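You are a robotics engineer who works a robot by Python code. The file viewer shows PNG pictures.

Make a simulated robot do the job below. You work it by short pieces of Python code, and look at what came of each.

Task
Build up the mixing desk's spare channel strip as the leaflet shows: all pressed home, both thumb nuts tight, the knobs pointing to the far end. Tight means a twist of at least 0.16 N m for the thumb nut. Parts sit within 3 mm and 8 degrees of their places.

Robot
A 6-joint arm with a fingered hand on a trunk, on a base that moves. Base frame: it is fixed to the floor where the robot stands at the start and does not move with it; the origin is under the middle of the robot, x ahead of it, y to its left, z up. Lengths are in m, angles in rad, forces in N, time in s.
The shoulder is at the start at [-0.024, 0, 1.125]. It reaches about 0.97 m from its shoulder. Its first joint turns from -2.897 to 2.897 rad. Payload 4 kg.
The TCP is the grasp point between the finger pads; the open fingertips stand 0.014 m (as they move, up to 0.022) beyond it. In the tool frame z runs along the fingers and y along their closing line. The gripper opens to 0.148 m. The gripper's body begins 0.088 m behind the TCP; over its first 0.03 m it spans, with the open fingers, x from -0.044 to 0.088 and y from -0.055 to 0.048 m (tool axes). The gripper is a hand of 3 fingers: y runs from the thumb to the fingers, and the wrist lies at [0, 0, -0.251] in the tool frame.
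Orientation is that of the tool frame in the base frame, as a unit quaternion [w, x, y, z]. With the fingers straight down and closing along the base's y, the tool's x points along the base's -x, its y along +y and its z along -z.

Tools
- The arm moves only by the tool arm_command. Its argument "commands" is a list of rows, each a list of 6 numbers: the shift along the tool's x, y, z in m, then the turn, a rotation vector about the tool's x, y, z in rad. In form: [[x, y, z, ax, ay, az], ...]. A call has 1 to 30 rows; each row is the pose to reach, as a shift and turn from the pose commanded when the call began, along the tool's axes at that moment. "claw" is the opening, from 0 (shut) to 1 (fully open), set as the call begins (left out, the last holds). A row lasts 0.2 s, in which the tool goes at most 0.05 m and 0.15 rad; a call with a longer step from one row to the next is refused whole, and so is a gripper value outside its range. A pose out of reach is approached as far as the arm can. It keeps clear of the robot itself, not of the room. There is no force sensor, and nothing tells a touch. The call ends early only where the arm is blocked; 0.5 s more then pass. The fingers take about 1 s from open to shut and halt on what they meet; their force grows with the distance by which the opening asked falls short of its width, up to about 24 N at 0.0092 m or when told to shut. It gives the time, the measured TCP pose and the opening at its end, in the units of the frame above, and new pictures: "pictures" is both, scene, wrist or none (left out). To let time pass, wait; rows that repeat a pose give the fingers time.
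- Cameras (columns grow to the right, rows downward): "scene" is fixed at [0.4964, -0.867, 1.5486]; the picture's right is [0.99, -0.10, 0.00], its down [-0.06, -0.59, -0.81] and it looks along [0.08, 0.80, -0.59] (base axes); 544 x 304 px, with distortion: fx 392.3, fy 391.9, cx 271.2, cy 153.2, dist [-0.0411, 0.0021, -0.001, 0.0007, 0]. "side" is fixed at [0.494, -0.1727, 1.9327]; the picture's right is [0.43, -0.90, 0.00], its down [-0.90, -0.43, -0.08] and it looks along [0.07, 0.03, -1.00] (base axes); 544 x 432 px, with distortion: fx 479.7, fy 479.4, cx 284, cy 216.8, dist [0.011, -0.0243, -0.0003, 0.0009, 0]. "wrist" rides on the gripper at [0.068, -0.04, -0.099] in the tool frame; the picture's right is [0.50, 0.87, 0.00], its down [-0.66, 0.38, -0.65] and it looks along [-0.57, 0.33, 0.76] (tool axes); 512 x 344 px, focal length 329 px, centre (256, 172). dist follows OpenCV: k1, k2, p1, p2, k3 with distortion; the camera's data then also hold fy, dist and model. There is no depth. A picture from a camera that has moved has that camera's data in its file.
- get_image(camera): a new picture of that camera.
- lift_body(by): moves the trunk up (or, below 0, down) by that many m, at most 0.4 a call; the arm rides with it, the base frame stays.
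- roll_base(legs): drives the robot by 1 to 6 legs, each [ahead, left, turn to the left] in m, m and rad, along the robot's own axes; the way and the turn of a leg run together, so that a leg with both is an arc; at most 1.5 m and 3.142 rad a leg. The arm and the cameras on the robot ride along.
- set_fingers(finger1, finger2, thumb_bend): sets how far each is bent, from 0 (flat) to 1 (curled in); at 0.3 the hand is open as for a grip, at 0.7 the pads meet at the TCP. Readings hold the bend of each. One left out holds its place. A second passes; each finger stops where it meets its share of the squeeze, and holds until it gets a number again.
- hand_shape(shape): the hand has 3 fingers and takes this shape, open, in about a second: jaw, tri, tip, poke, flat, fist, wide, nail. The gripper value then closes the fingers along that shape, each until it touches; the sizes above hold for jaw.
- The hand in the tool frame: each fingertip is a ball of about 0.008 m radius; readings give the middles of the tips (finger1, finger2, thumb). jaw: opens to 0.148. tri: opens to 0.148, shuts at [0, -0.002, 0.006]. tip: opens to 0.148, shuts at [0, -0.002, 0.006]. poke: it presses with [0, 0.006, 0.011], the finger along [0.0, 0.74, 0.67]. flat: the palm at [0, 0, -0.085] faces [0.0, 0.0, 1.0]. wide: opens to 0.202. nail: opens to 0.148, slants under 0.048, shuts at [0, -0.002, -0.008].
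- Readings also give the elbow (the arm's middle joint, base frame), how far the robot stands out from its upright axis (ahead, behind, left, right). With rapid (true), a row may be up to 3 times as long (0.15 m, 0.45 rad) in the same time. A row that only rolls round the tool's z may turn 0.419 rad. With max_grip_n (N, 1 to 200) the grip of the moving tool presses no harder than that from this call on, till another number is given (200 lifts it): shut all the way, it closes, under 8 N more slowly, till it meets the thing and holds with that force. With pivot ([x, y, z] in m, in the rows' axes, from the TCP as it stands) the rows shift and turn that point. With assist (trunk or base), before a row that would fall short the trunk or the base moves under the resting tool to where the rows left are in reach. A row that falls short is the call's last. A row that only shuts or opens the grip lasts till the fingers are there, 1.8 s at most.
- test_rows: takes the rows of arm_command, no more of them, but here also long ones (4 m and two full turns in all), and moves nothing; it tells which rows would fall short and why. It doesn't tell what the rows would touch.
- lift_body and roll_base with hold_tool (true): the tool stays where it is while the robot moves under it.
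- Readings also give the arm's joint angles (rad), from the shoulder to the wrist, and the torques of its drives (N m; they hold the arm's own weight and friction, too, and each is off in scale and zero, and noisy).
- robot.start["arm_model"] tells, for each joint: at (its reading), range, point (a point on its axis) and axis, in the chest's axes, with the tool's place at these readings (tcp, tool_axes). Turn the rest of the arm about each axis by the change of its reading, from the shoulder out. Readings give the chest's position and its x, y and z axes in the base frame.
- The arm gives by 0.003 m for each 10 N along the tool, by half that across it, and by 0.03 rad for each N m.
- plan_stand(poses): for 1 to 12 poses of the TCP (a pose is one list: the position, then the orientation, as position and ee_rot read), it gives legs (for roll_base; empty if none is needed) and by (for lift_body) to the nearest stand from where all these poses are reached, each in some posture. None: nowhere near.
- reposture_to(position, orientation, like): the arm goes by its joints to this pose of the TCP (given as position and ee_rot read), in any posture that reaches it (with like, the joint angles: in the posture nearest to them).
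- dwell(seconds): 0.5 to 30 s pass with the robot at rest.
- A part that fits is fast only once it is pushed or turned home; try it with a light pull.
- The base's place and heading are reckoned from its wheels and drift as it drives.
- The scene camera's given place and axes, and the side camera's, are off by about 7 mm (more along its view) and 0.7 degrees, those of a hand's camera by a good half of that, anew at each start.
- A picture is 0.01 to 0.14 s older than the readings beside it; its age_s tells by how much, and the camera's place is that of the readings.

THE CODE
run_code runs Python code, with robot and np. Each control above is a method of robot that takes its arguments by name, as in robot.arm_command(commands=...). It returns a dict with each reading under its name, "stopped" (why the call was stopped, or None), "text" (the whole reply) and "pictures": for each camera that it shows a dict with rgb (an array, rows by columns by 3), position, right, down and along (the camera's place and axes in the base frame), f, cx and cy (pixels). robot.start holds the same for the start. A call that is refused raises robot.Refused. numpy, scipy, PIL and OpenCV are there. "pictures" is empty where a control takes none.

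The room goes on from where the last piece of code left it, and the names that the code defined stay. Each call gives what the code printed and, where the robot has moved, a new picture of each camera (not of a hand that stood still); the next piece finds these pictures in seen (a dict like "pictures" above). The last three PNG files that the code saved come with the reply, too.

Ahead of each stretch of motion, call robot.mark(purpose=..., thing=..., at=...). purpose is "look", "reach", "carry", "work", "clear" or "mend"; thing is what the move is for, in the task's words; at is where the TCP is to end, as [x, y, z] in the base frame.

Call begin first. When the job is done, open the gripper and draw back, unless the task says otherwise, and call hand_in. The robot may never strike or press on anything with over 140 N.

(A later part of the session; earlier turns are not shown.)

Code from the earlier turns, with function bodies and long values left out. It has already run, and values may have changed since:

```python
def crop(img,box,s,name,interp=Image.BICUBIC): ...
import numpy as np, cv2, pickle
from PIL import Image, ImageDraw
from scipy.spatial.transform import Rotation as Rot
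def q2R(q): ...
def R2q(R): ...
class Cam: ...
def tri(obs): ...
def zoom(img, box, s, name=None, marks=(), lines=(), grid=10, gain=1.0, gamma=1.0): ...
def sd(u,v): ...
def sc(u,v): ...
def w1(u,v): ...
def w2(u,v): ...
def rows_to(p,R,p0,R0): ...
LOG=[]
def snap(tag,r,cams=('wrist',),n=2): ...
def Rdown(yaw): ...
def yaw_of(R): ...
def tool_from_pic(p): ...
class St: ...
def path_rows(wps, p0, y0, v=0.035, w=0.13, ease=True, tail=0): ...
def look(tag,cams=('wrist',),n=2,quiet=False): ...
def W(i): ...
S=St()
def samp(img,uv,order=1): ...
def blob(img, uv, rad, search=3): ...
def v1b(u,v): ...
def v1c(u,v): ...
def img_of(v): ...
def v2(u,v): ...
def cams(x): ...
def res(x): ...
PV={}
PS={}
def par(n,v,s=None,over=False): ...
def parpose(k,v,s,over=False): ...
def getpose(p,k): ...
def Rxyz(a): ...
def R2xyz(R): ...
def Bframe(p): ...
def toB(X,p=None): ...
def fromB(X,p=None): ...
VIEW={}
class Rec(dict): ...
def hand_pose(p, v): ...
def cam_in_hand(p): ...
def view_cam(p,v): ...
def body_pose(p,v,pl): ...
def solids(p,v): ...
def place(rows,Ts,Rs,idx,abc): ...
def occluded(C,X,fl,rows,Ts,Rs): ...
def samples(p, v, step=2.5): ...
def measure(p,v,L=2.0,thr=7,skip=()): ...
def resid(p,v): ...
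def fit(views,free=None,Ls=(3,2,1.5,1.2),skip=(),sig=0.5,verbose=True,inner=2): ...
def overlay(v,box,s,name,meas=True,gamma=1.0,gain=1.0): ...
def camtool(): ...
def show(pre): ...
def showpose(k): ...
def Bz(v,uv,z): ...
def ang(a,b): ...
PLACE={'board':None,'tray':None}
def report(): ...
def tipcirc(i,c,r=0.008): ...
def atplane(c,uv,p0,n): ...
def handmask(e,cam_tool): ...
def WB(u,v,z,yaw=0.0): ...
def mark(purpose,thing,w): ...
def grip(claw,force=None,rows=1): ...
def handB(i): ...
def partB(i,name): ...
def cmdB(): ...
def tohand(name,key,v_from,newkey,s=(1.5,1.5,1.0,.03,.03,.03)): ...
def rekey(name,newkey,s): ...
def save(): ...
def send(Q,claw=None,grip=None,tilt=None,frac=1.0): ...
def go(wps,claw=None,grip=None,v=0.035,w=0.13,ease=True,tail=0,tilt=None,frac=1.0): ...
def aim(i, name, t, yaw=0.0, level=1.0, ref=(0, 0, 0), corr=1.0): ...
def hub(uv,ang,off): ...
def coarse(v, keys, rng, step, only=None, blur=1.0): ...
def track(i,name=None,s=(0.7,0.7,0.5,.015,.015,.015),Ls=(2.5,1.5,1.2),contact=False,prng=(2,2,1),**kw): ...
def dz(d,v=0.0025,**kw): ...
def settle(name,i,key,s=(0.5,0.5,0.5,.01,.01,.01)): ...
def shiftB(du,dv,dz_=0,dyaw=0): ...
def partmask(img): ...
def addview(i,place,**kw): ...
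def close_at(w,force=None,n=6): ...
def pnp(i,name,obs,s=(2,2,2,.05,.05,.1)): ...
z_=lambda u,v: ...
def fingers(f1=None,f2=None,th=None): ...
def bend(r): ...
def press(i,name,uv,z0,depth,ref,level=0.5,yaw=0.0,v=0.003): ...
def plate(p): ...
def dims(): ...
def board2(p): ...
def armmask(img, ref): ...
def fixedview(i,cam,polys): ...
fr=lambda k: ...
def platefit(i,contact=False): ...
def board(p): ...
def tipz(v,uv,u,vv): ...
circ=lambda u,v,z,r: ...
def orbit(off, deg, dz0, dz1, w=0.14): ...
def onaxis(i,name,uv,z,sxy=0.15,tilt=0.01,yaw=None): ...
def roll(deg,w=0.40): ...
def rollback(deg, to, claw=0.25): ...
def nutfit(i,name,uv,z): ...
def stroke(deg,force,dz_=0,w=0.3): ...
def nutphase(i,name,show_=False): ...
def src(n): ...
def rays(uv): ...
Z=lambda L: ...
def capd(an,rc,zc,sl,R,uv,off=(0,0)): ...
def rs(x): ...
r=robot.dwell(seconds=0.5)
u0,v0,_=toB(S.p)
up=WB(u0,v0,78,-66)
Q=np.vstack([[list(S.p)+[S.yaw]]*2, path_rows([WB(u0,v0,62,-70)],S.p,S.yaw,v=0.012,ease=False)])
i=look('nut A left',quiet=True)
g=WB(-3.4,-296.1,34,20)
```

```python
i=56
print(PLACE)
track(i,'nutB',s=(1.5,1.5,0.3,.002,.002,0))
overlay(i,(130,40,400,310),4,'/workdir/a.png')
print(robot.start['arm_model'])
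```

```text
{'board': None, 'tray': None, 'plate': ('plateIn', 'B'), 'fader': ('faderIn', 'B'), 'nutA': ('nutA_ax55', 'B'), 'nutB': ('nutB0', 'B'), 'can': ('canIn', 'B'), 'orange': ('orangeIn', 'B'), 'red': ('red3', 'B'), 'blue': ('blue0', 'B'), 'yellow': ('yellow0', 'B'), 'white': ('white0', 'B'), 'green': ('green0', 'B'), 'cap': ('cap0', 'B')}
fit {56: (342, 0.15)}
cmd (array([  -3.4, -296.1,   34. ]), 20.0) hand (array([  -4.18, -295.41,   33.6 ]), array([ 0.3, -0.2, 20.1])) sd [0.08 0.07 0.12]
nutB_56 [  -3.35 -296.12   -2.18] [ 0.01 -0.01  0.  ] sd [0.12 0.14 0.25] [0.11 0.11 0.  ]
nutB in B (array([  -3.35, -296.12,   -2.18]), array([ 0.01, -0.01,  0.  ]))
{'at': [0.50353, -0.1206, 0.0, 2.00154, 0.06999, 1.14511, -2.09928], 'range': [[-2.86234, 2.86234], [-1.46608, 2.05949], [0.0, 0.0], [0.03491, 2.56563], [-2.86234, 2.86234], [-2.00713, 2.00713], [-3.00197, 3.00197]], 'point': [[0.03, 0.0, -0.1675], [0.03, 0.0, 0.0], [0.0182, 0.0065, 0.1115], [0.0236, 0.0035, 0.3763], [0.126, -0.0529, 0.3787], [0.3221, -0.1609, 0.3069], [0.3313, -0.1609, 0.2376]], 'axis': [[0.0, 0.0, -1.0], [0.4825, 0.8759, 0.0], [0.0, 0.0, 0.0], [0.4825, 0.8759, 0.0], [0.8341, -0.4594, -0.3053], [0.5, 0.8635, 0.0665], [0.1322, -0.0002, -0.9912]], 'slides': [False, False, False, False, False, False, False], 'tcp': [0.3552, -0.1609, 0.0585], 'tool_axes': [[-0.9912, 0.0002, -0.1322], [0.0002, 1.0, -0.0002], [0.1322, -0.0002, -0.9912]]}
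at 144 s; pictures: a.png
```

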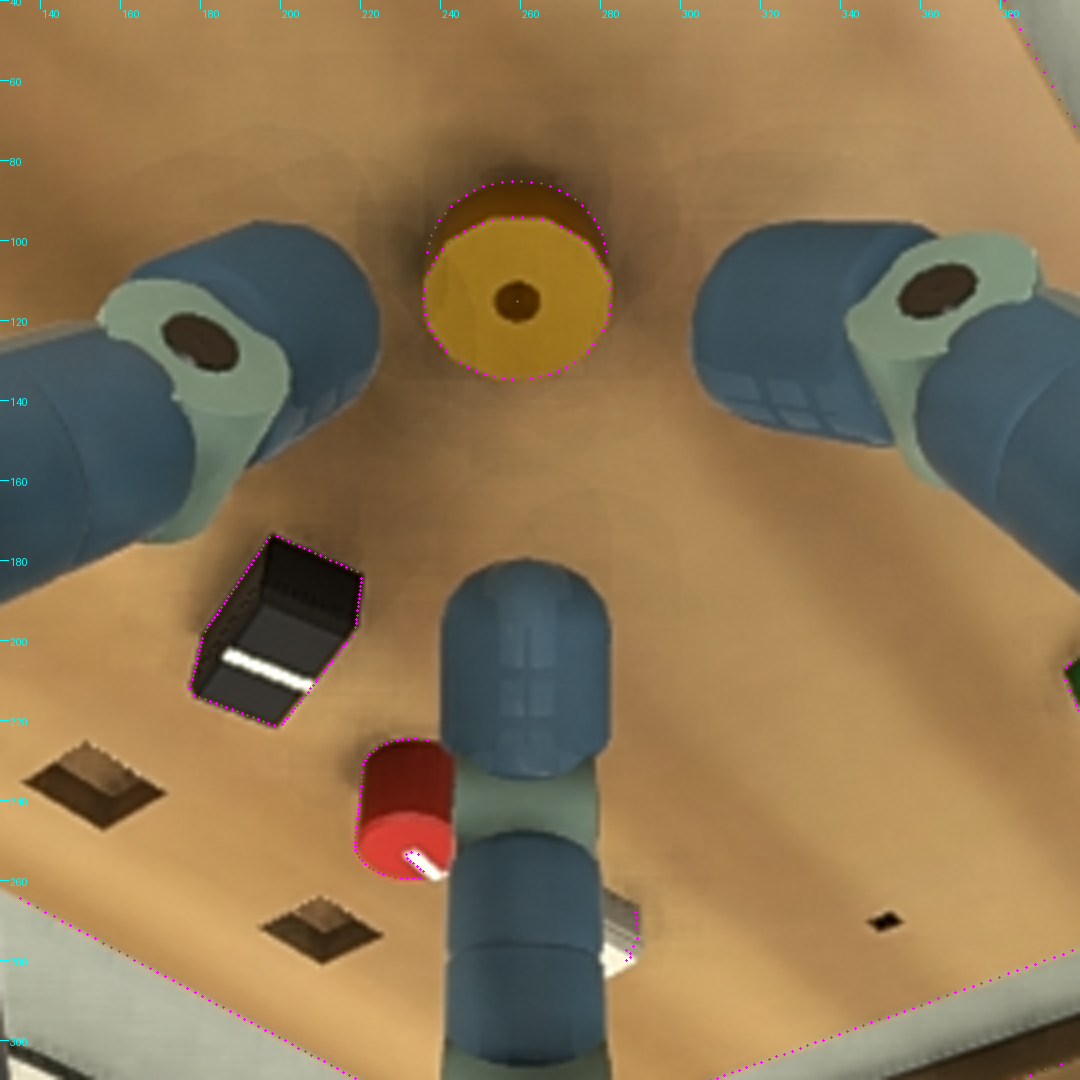

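```python
for k in range(31,41):
    e=LOG[k]; print(k,e['tag'],toB(e['cmd'][0]).round(1),round(np.degrees(e['cmd'][1]-PV['B.t']),1), handB(k) if k in VIEW else None, e['read']['width'], (partB(k,'nutA'), getpose(PV,VIEW[k]['place']['nutA'][0])[:3].round(2)) if k in VIEW and VIEW[k]['place'].get('nutA') else None)
```

```text
31 plate down [146.2   0.8  24. ] 0.1 (array([146.77,   1.82,  26.67]), array([-1.52, -0.09, -0.04])) 0.0649 ((array([  41.56, -180.65,   -2.2 ]), array([-0.,  0.,  0.])), array([  41.56, -180.65,   -2.2 ]))
32 at nut A [  41.3 -180.5    0.2] 30.0 (array([  44.03, -181.89,    3.52]), array([-0.09,  0.  , 30.01])) 0.0316 ((array([  41.56, -180.65,   -2.2 ]), array([-0.,  0.,  0.])), array([  41.56, -180.65,   -2.2 ]))
33 after nut slip [  41.3 -180.5    0.2] 30.0 (array([  42.62, -180.17,    3.09]), array([ 0.02, -0.09, 29.91])) 0.0335 ((array([  23.48, -245.92,   -2.13]), array([-0.,  0.,  0.])), array([  23.48, -245.92,   -2.13]))
34 at nut A again [  23.2 -246.3    5. ] 22.0 (array([  24.16, -245.52,    5.98]), array([ 0.1 , -0.31, 21.97])) 0.0357 ((array([  23.48, -245.92,   -2.13]), array([-0.,  0.,  0.])), array([  23.48, -245.92,   -2.13]))
35 nut A gripped [  22.8 -246.5    4.1] 22.0 (array([  23.17, -245.84,    5.3 ]), array([ 0.02, -0.31, 21.96])) 0.0154 ((array([  24.04, -244.45,   -1.86]), array([-0.36,  0.01,  0.02])), array([ 1.28,  0.97, -7.17]))
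36 nut A lifted [  22.8 -246.5   18.1] 22.0 (array([  22.94, -246.51,   17.53]), array([ 0.12, -0.31, 21.97])) 0.0165 ((array([  24.32, -244.19,   10.54]), array([-0.09, -0.61,  0.03])), array([ 2.11,  1.64, -7.  ]))
37 nut A hover [338.4  -2.1  60. ] 10.0 (array([338.17,  -2.09,  58.93]), array([ 0.09,  0.06, 10.18])) 0.0165 ((array([340.11,  -0.23,  51.98]), array([ -0.17,   0.46, -11.76])), array([ 2.24,  1.48, -6.95]))
38 nut A on tip [338.5  -1.5  52. ] 10.0 (array([338.37,  -1.48,  52.1 ]), array([ 0.38, -0.11, 10.23])) 0.0166 ((array([340.49,   0.31,  45.46]), array([-0.11,  0.4 ,  0.  ])), array([340.49,   0.31,  45.46]))
39 nut A stroke 1 [343.6  -1.3  49.8] -245.0 (array([344.83,  -1.04,  49.76]), array([ -0.12,  -0.  , 115.12])) 0.0166 ((array([340.87,  -0.08,  43.18]), array([ 0.73,  0.54, -0.  ])), array([340.87,  -0.08,  43.18]))
40 nut A regrip 2 [340.2  -0.1  47.5] 10.0 (array([339.64,   0.02,  46.58]), array([ 0.52,  0.14, 10.11])) 0.0378 ((array([340.24,   0.24,  40.94]), array([0.04, 0.27, 0.  ])), array([340.24,   0.24,  40.94]))
at 144 s; pictures: none, as the robot has not moved
```

```python
g=WB(-3.0,-296.5,5.1,20)
mark('reach','second thumb nut',g)
go([g],v=0.01)
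i=look('at nut B')
track(i,'nutB',s=(.3,.3,0.2,.002,.002,0))
```

```text
#57 at nut B cmd [ 0.5729 -0.2792  0.8499] 37.11 | pic-cmd mm [-0.73  0.98  1.63] rot deg [ 0.26  0.15 -0.09] | read-pic [ 1.82  0.02 -0.96]
   w 0.0378 [0.6, 0.6, 0.59] [[0.0232, 0.0138, 0.0063], [-0.0228, 0.0129, 0.0054], [0.0005, -0.027, 0.0057]] q [0.595, 0.644, 0.0, 1.82, 0.143, 0.574, -2.925] tq [1.28, -18.96, 0.12, -4.41, 0.06, -0.1, 0.01] chest [0.1264, 0.0012, 1.1286]
fit {57: (312, 0.21)}
cmd (array([  -3. , -296.5,    5.1]), 20.0) hand (array([  -2.65, -295.42,    6.56]), array([ 0.12, -0.08, 19.86])) sd [0.07 0.05 0.11]
nutB_57 [  -3.66 -295.86   -2.12] [ 0.02 -0.03  0.  ] sd [0.11 0.12 0.17] [0.11 0.11 0.  ]
nutB in B (array([  -3.66, -295.86,   -2.12]), array([ 0.02, -0.03,  0.  ]))
at 146 s; pictures: scene, wrist, side
```

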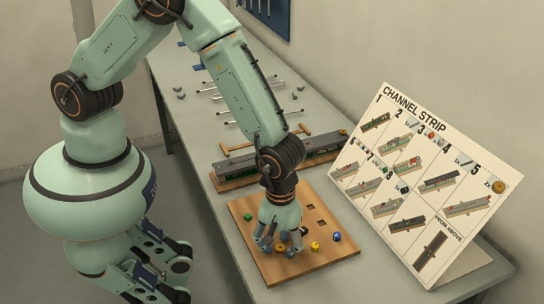

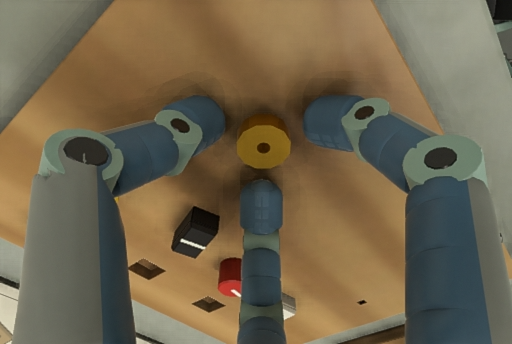

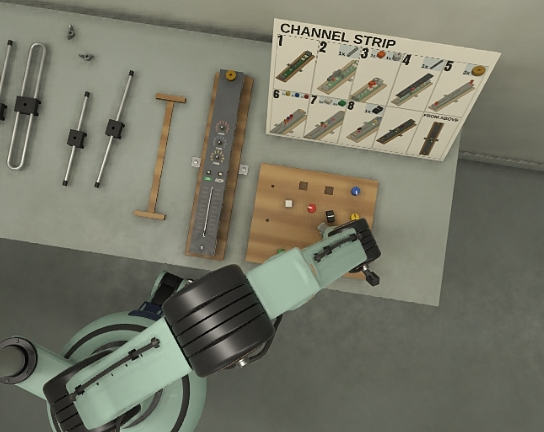

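```python
g=shiftB(-0.9,-0.5,-0.7)
close_at(g,7,n=8)
print(S.r['width'],S.r['bend'])
g=shiftB(0,0,16)
mark('carry','second thumb nut',WB(PV['uN'],0,62,55))
go([g],v=0.008,ease=False)
i=look('nut B lifted')
tohand('nutB',PLACE['nutB'],57,'nutBh')
PS['nutBh.5']=0
track(i,'nutB',s=(2,2,1,.03,.03,0),prng=(3,3,2))
overlay(i,(200,90,330,210),6,'/workdir/a.png')
```

```text
0.0181 [0.66, 0.66, 0.65]
#58 nut B lifted cmd [ 0.5722 -0.2799  0.8652] 37.11 | pic-cmd mm [-1.07  1.28 -0.98] rot deg [0.2  0.02 0.05] | read-pic [ 0.58 -0.74  0.96]
   w 0.0181 [0.66, 0.66, 0.65] [[0.014, 0.0082, 0.0063], [-0.0135, 0.0086, 0.005], [0.0002, -0.0167, 0.0065]] q [0.6, 0.613, 0.0, 1.824, 0.14, 0.602, -2.925] tq [1.34, -19.11, 0.22, -5.23, -0.01, -0.04, 0.03] chest [0.1265, 0.0012, 1.1286]
fit {58: (366, 0.13)}
cmd (array([  -3.9, -297. ,   20.4]), 20.0) hand (array([  -3.93, -296.28,   20.94]), array([ 0.17, -0.12, 20.01])) sd [0.07 0.04 0.11]
nutB_58 [ 1.21  0.72 -7.58] [  0.01  -0.2  -19.86] sd [0.29 0.19 0.46] [0.77 0.62 0.  ]
nutB in B (array([  -3.02, -295.16,   13.37]), array([ 0.24, -0.3 ,  0.15]))
at 149 s; pictures: scene, wrist, side, a.png
```

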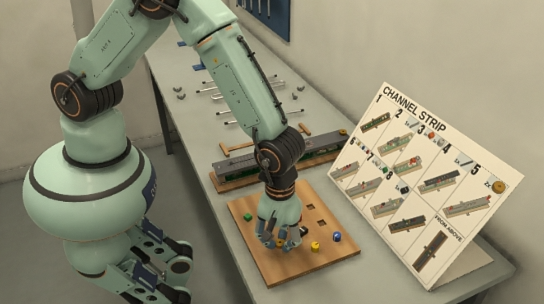

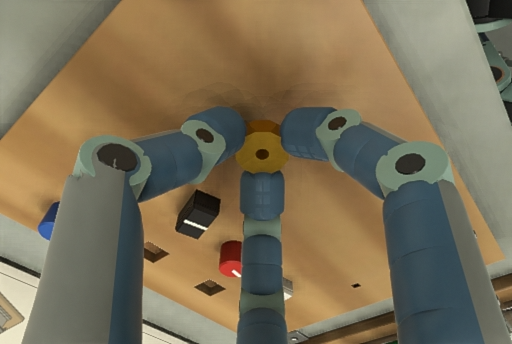

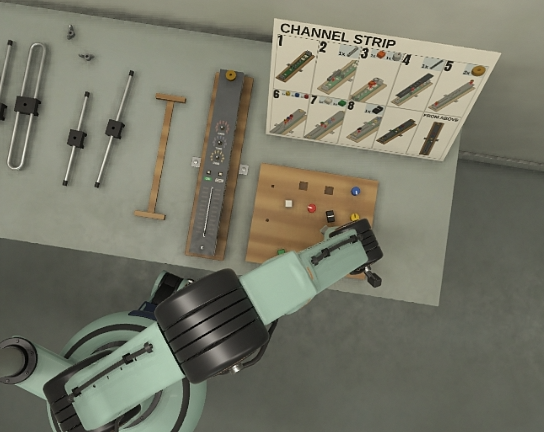

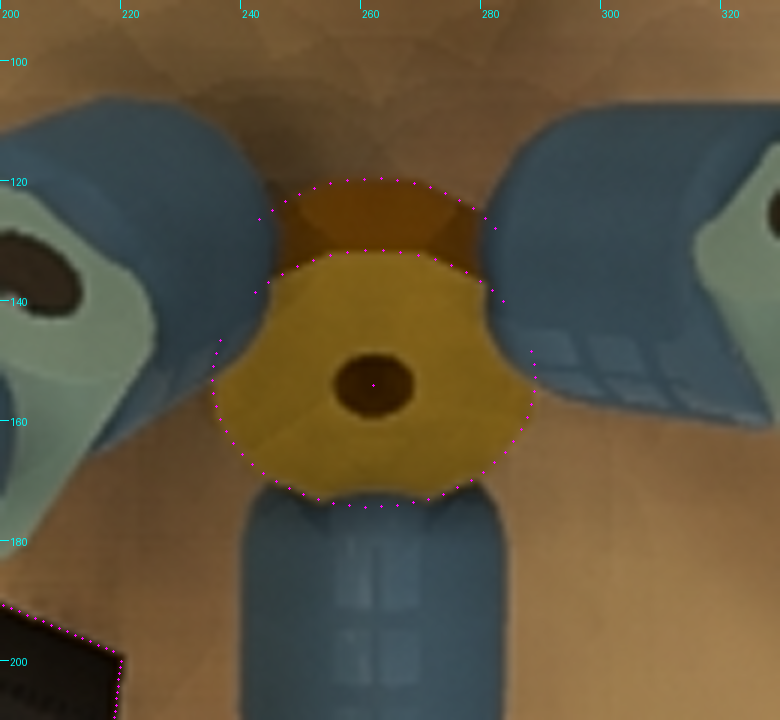

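```python
g=WB(-51.7,-1.1,60,20)
mark('carry','second thumb nut',WB(-51.7,-1.1,49,20))
go([WB(-10,-270,45,20),WB(-46,-50,68,20),g])
i=look('nut B hover')
track(i,'nutB',s=(.3,.3,.3,.01,.01,0),prng=(.5,.5,.5))
overlay(i,(120,40,400,320),4,'/workdir/a.png',gamma=0.7)
```

```text
#59 nut B hover cmd [ 0.4394 -0.0112  0.9048] 37.11 | pic-cmd mm [ 0.49  1.04 -0.16] rot deg [ 0.08 -0.11  0.05] | read-pic [ 0.46 -0.34 -0.56]
   w 0.0181 [0.66, 0.66, 0.65] [[0.014, 0.0082, 0.0063], [-0.0135, 0.0086, 0.005], [0.0002, -0.0167, 0.0065]] q [0.045, 0.157, 0.0, 2.546, 0.026, 0.304, -2.285] tq [0.54, -10.27, 0.3, -3.34, 0.02, 0.08, 0.04] chest [0.1264, 0.0013, 1.1286]
fit {59: (317, 0.19)}
cmd (array([-51.7,  -1.1,  60. ]), 20.0) hand (array([-50.47,  -1.46,  58.85]), array([-0.1 , -0.1 , 20.13])) sd [0.07 0.12 0.17]
nutB_59 [ 1.2   0.54 -7.44] [  0.    -0.34 -19.86] sd [0.14 0.1  0.21] [0.45 0.4  0.  ]
nutB in B (array([-49.52,  -0.55,  51.41]), array([ 0.02, -0.42,  0.27]))
at 151 s; pictures: scene, wrist, side, a.png
```

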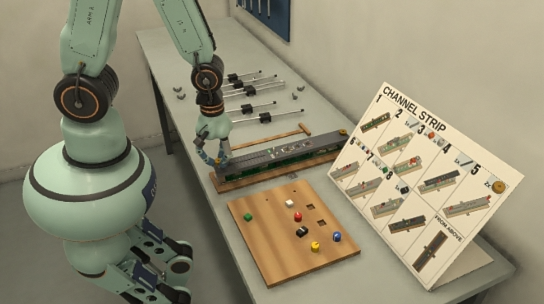

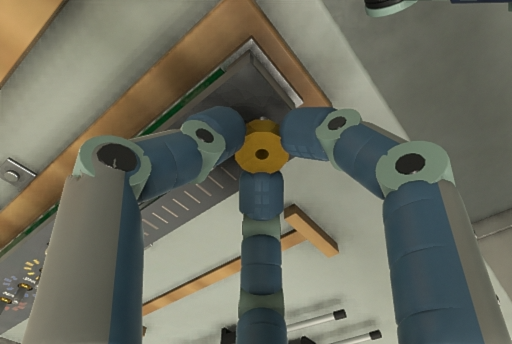

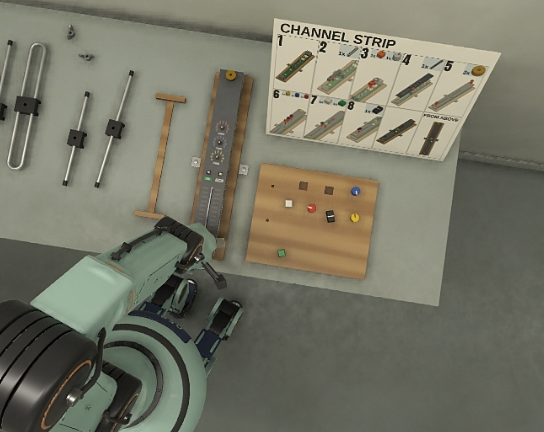

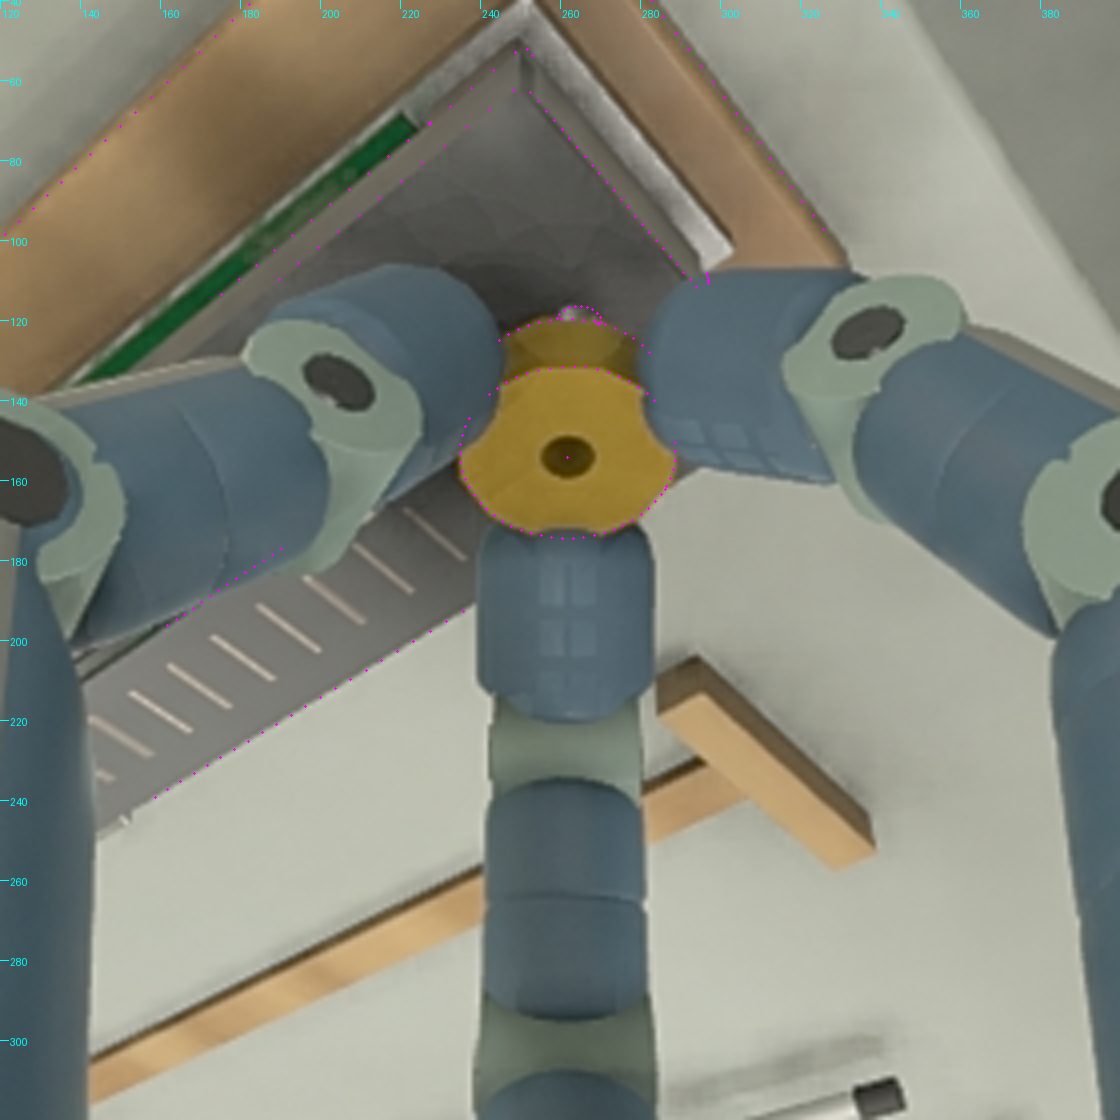

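```python
overlay(59,(235,100,295,140),14,'/workdir/a.png',gamma=0.6)
print(getpose(PV,'faderIn'),getpose(PV,'plateIn'))
for k in range(len(LOG)):
    if k in VIEW and VIEW[k]['kind']=='wrist':
        pl=VIEW[k]['place'].get('fader')
        if pl is None: continue
        t,R=body_pose(PV,k,pl); X=t+R@np.array([PV['lvu'],0,PV['lvh']]); c=view_cam(PV,k); uv=c.proj(X); d=(X-c.C)@c.R[:,2]
        if d>0 and 0<uv[0]<512 and 0<uv[1]<344: print(k,LOG[k]['tag'],pl,uv.round(0),round(d), 'masked' if VIEW[k]['mask'][int(uv[1]),int(uv[0])] else '')
```

```text
[30.4971  0.2534 21.4961  0.     -0.     -0.0024] [144.913    0.6683  25.9022  -0.0027   0.0001   0.0013]
0 start ('fader0', 'B') [204. 166.] 488 
1 rolled ('fader0', 'B') [267.  64.] 386 
2 way to fader ('fader0', 'B') [270.  31.] 235 
3 hover fader ('fader0', 'B') [305.  25.] 124 
4 at fader ('fader0', 'B') [360.  44.] 84 
5 fader gripped ('faderH', 'hand') [361.  54.] 85 
6 fader hover ('fader_6', 'hand') [361.  47.] 85 
7 fader low ('fader_7', 'hand') [361.  47.] 85 
8 fader pressed ('fader_8', 'hand') [362.  50.] 85 
9 fader pressed more ('fader_9', 'hand') [362.  55.] 86 
10 fader pulled ('fader_10', 'hand') [362.  56.] 87 
59 nut B hover ('faderIn', 'B') [209. 171.] 163
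at 151 s; pictures: a.png
```

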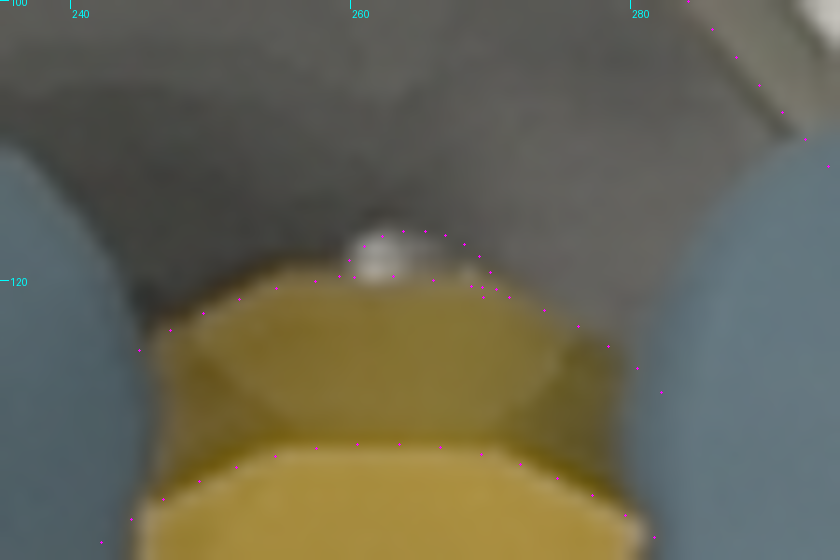

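```python
def box_lines(c,t,R,x,y,z0,z1,hx,hy):
    P=np.array([[x+a*hx,y+b*hy,z] for z in (z0,z1) for a,b in((-1,-1),(1,-1),(1,1),(-1,1))]); U=c.proj(t+P@R.T)
    return [[U[a],U[b]] for a,b in [(0,1),(1,2),(2,3),(3,0),(4,5),(5,6),(6,7),(7,4),(0,4),(1,5),(2,6),(3,7)]]
out=Image.new('RGB',(1500,1000))
for n,k in enumerate((3,7,10)):
    t,R=body_pose(PV,k,VIEW[k]['place']['fader']); c=view_cam(PV,k); uv=c.proj(t+R@np.array([-46,0,8]))
    b=(uv[0]-31,max(0,uv[1]-31),uv[0]+31,max(0,uv[1]-31)+62)
    out.paste(zoom(W(k),b,8,gamma=0.7),(500*n,0))
    out.paste(zoom(W(k),b,8,gamma=0.7,lines=box_lines(c,t,R,-46.2,0,0,14.8,3.9,1.1)),(500*n,500))
out.save('/workdir/a.png')
```

```text
at 151 s; pictures: a.png
```

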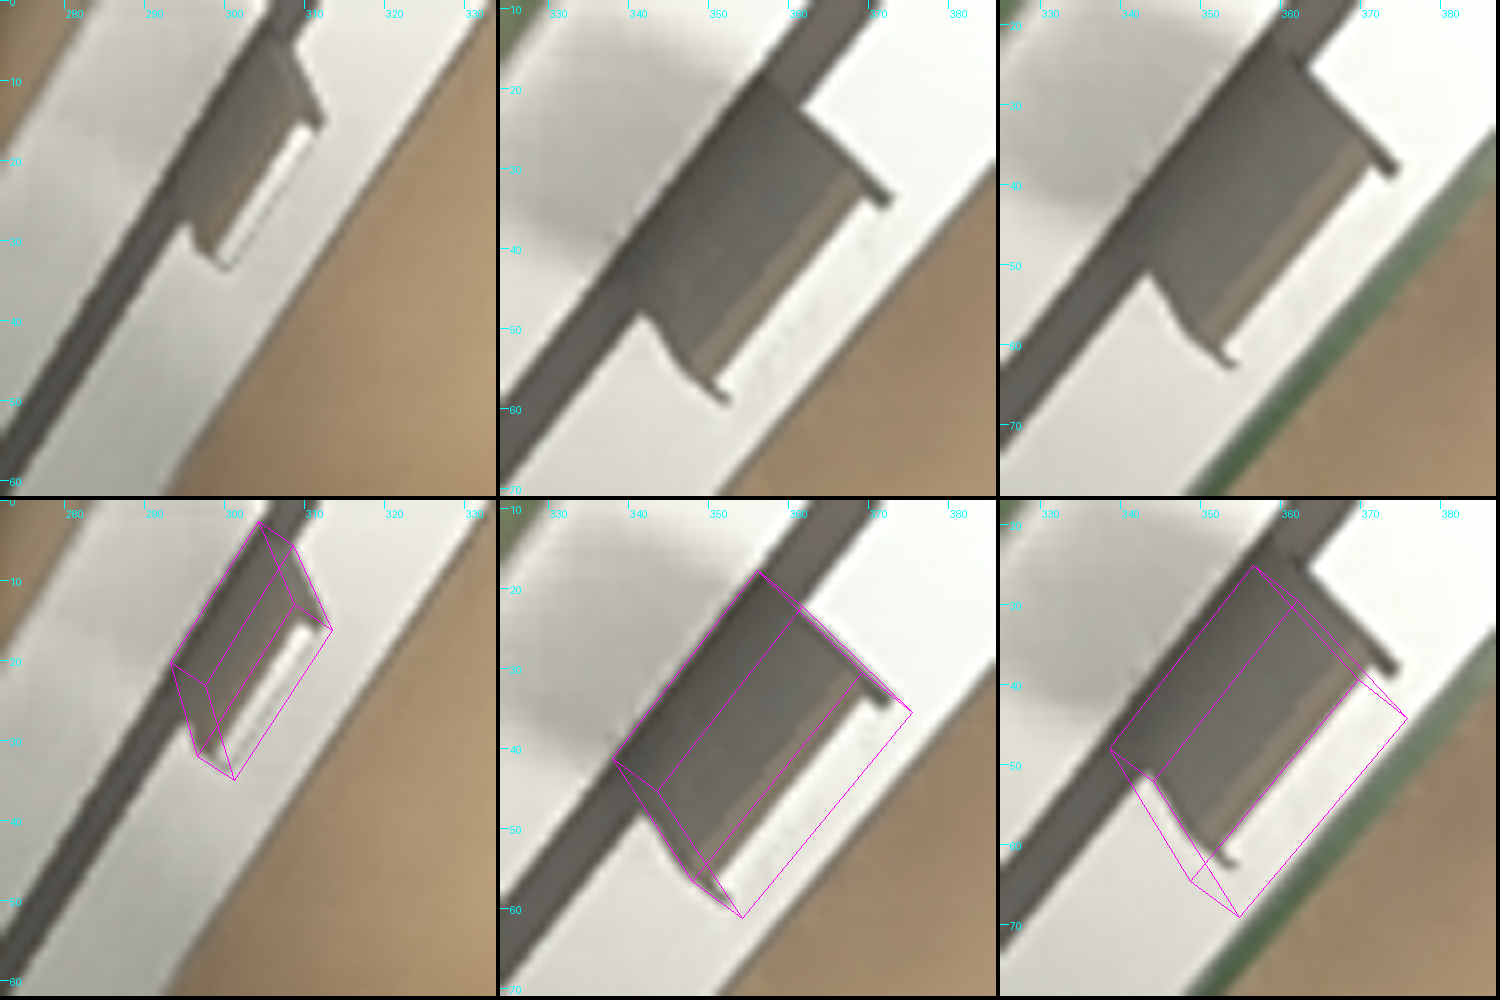

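```python
g=shiftB(-1.3,0.55,-5.0)
go([shiftB(-1.3,0.55,-2),g],v=0.003,ease=False)
i=look('nut B on tip')
track(i,'nutB',s=(.3,.3,.3,.01,.01,0),prng=(.5,.5,.5))
```

```text
#60 nut B on tip cmd [ 0.438  -0.0111  0.8998] 37.11 | pic-cmd mm [-1.26  1.39 -0.8 ] rot deg [0.19 0.03 0.06] | read-pic [ 1.72 -0.63 -0.63]
   w 0.0181 [0.66, 0.66, 0.65] [[0.014, 0.0082, 0.0063], [-0.0135, 0.0086, 0.005], [0.0002, -0.0167, 0.0065]] q [0.047, 0.171, 0.0, 2.555, 0.037, 0.283, -2.297] tq [0.1, -10.51, 0.12, -3.12, 0.0, -0.01, 0.04] chest [0.1265, 0.0012, 1.1286]
fit {60: (304, 0.17)}
cmd (array([-53.  ,  -0.55,  55.  ]), 20.0) hand (array([-53.36,  -0.4 ,  53.87]), array([ 0.12, -0.21, 20.1 ])) sd [0.09 0.12 0.17]
nutB_60 [ 1.08  0.47 -7.28] [  0.02  -0.33 -19.86] sd [0.14 0.09 0.21] [0.44 0.4  0.  ]
nutB in B (array([-52.48,   0.43,  46.6 ]), array([ 0.25, -0.52,  0.24]))
at 152 s; pictures: scene, wrist, side
```

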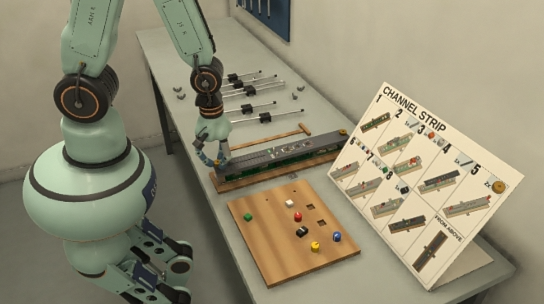

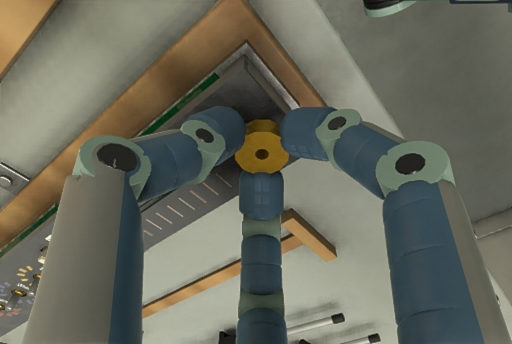

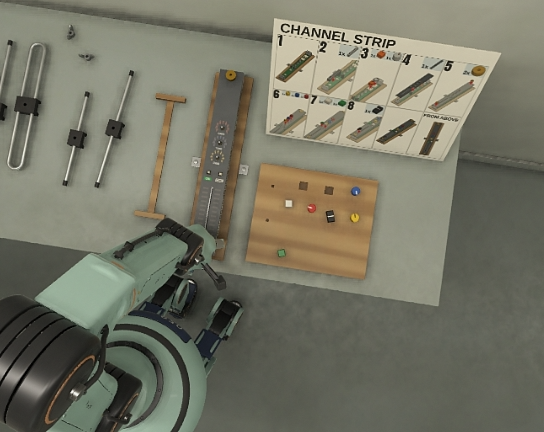

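```python
go([shiftB(1.3,-0.35,0),shiftB(1.3,-0.35,-5.2)],v=0.002,ease=False)
i=look('nut B on stud')
track(i,'nutB',s=(.5,.5,.7,.02,.02,0),prng=(1,1,1),contact=True)
overlay(i,(200,90,330,210),6,'/workdir/a.png',gamma=0.7)
```

```text
#61 nut B on stud cmd [ 0.4394 -0.011   0.8946] 37.11 | pic-cmd mm [-0.    0.12  0.12] rot deg [ 0.25 -0.06  0.03] | read-pic [ 0.42  1.69 -0.85]
   w 0.0181 [0.66, 0.66, 0.65] [[0.014, 0.0082, 0.0063], [-0.0135, 0.0086, 0.005], [0.0002, -0.0167, 0.0065]] q [0.047, 0.192, 0.0, 2.55, 0.04, 0.267, -2.299] tq [0.27, -11.36, 0.51, -2.72, -0.07, -0.07, 0.0] chest [0.1266, 0.0013, 1.1286]
fit {61: (296, 0.2)}
cmd (array([-51.7,  -0.9,  49.8]), 20.0) hand (array([-50.23,  -1.03,  48.91]), array([ 0.16,  0.01, 20.18])) sd [0.09 0.12 0.17]
nutB_61 [ 0.82  0.35 -6.66] [  0.24  -0.3  -19.86] sd [0.2  0.13 0.32] [0.63 0.53 0.  ]
nutB in B (array([-49.58,  -0.41,  42.25]), array([ 0.49, -0.19,  0.32]))
at 153 s; pictures: scene, wrist, side, a.png
```

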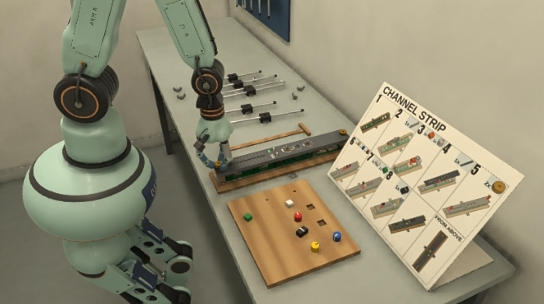

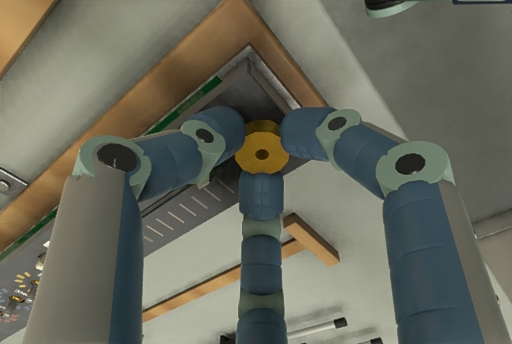

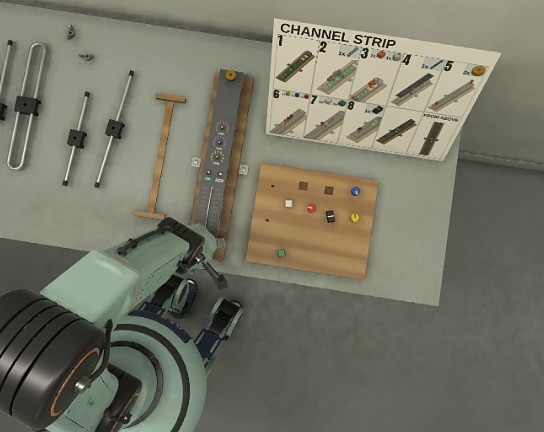

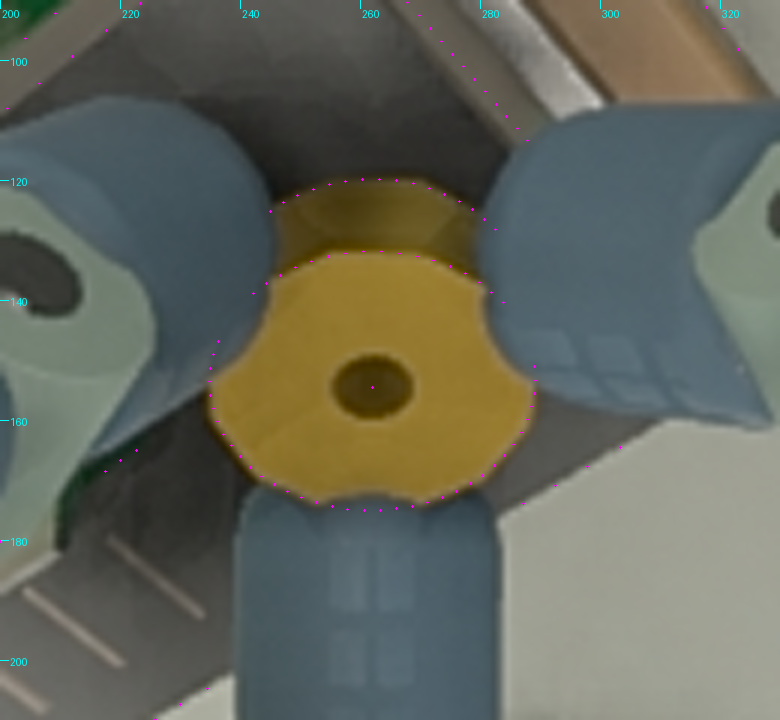

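```python
overlay(61,(120,20,350,250),5,'/workdir/a.png',gamma=0.7)
c=view_cam(PV,61); t,R=body_pose(PV,61,PLACE['fader'])
zoom(W(61),(170,140,260,220),10,'/workdir/b.png',gamma=0.6,lines=box_lines(c,t,R,-46.2,0,4.4,14.8,3.9,1.1))
```

```text
at 153 s; pictures: a.png, b.png
```

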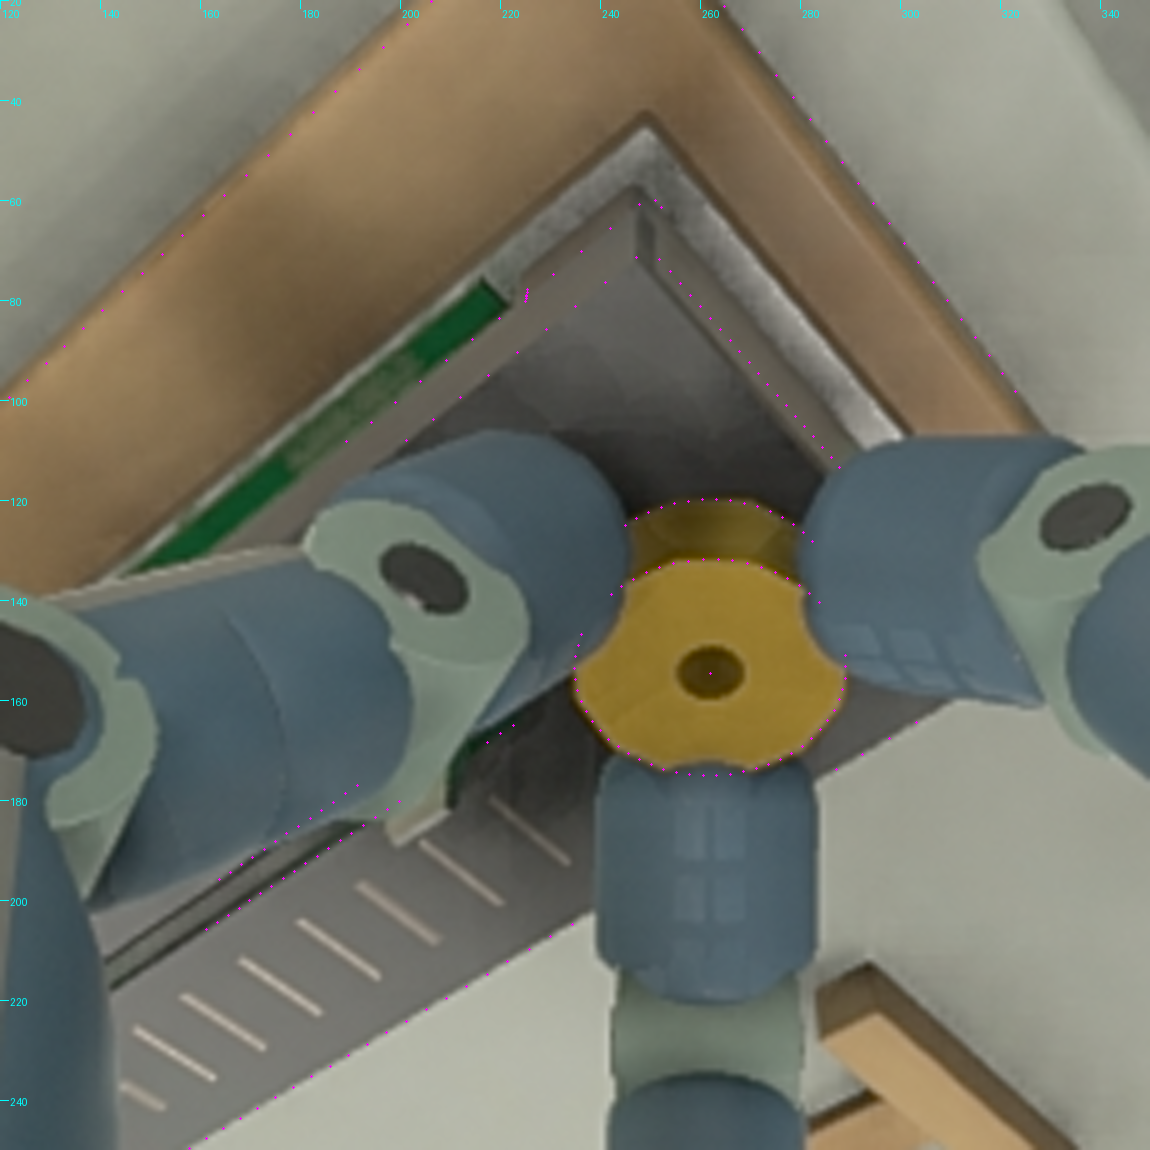

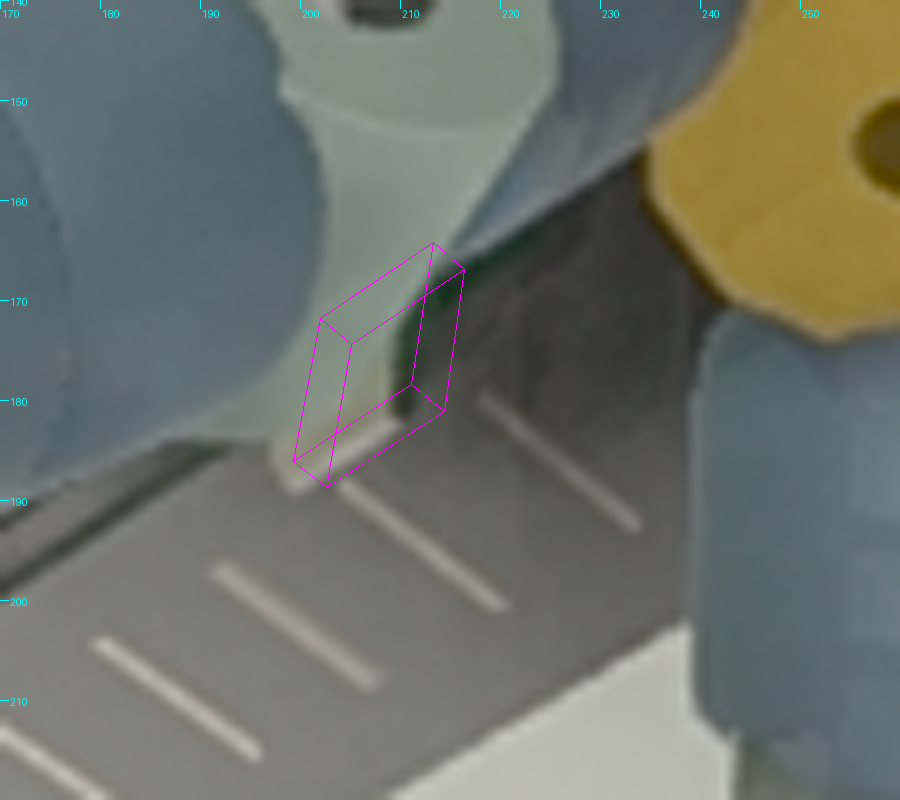

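```python
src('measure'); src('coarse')
def nearfit(i,name=None,du=0):
    PV['V%d.0'%i]+=du
    fr=('V%d.'%i,)+((VIEW[i]['place'][name][0]+'.',) if name else ())
    fit([i],free=lambda k:k.startswith(fr),Ls=(1.5,1.2),skip=('board/base',))
    print(handB(i), partB(i,name) if name else '')
print(sorted(set(samples(PV,61)['names'])))
nearfit(61,'nutB',-1.4)
overlay(61,(120,20,350,250),4,'/workdir/a.png',gamma=0.7)
def rows_of(Q):
    return [[float(a) for a in list(S.R.T@(x[:3]-S.p))+list(Rot.from_matrix(S.R.T@S.tilt@Rdown(x[3])).as_rotvec())] for x in Q]
print(robot.test_rows(commands=rows_of(roll(-298,0.35)))['text'])
```

```text
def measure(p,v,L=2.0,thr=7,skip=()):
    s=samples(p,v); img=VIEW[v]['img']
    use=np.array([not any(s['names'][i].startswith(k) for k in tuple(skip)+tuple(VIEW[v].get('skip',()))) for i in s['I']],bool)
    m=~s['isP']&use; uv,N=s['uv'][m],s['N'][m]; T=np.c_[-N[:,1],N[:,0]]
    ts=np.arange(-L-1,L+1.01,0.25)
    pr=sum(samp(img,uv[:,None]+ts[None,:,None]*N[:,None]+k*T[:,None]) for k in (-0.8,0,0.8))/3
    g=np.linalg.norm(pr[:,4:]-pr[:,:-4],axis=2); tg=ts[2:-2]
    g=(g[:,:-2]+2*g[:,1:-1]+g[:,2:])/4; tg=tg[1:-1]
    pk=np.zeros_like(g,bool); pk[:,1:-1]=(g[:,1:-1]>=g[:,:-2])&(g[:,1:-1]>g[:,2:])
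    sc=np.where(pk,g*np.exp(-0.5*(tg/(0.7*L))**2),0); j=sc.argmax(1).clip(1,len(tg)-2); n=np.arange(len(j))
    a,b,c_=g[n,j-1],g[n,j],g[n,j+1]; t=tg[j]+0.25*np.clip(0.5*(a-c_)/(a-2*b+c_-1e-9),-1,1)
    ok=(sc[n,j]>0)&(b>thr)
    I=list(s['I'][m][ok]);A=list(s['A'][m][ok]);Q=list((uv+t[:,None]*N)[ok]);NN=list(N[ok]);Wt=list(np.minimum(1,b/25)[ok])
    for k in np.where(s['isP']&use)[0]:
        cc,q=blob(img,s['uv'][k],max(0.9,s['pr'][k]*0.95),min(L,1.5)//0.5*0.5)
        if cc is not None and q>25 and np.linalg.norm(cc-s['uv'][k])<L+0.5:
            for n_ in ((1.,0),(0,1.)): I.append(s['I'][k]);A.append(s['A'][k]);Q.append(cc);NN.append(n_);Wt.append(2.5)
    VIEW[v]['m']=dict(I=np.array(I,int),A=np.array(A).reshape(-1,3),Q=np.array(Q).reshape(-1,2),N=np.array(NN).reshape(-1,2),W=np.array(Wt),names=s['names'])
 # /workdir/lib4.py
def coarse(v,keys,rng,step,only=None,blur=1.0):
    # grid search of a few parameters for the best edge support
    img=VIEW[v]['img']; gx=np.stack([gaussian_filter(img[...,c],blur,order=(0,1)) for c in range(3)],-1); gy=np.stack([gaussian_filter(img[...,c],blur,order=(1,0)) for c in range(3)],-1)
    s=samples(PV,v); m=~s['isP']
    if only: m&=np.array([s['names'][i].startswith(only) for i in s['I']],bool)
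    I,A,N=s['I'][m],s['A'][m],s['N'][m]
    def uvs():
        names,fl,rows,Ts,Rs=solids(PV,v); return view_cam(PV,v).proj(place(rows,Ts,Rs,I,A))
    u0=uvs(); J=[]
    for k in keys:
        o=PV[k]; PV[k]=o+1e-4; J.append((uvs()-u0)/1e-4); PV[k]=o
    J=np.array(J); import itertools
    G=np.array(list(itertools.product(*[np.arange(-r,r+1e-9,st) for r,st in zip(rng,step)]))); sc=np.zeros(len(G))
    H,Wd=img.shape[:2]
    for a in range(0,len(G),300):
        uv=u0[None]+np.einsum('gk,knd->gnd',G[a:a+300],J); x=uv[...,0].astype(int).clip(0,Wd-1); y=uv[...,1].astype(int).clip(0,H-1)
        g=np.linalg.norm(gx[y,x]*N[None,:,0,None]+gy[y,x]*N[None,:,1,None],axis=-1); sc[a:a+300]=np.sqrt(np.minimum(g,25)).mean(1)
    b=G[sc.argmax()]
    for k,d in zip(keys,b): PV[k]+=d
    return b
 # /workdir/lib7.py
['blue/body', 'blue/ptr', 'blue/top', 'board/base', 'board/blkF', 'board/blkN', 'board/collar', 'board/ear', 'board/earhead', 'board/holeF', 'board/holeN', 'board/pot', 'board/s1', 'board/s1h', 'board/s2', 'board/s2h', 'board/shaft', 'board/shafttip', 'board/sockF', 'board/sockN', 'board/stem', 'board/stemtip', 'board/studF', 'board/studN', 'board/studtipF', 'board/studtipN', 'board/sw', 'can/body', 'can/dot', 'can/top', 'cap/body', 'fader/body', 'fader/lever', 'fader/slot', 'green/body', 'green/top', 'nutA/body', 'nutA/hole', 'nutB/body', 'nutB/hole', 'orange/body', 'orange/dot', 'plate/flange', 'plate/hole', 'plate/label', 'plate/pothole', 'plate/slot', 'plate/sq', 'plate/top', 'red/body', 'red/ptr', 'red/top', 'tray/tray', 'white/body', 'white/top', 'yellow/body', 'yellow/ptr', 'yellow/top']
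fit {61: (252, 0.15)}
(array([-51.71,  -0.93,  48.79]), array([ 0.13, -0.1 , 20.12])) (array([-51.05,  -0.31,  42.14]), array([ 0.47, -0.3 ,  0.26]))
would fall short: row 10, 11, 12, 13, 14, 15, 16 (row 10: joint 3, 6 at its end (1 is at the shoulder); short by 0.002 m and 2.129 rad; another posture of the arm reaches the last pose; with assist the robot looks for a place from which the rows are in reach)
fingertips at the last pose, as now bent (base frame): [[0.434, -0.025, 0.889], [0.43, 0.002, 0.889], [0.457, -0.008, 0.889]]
at 153 s; pictures: scene, wrist, side, a.png
```

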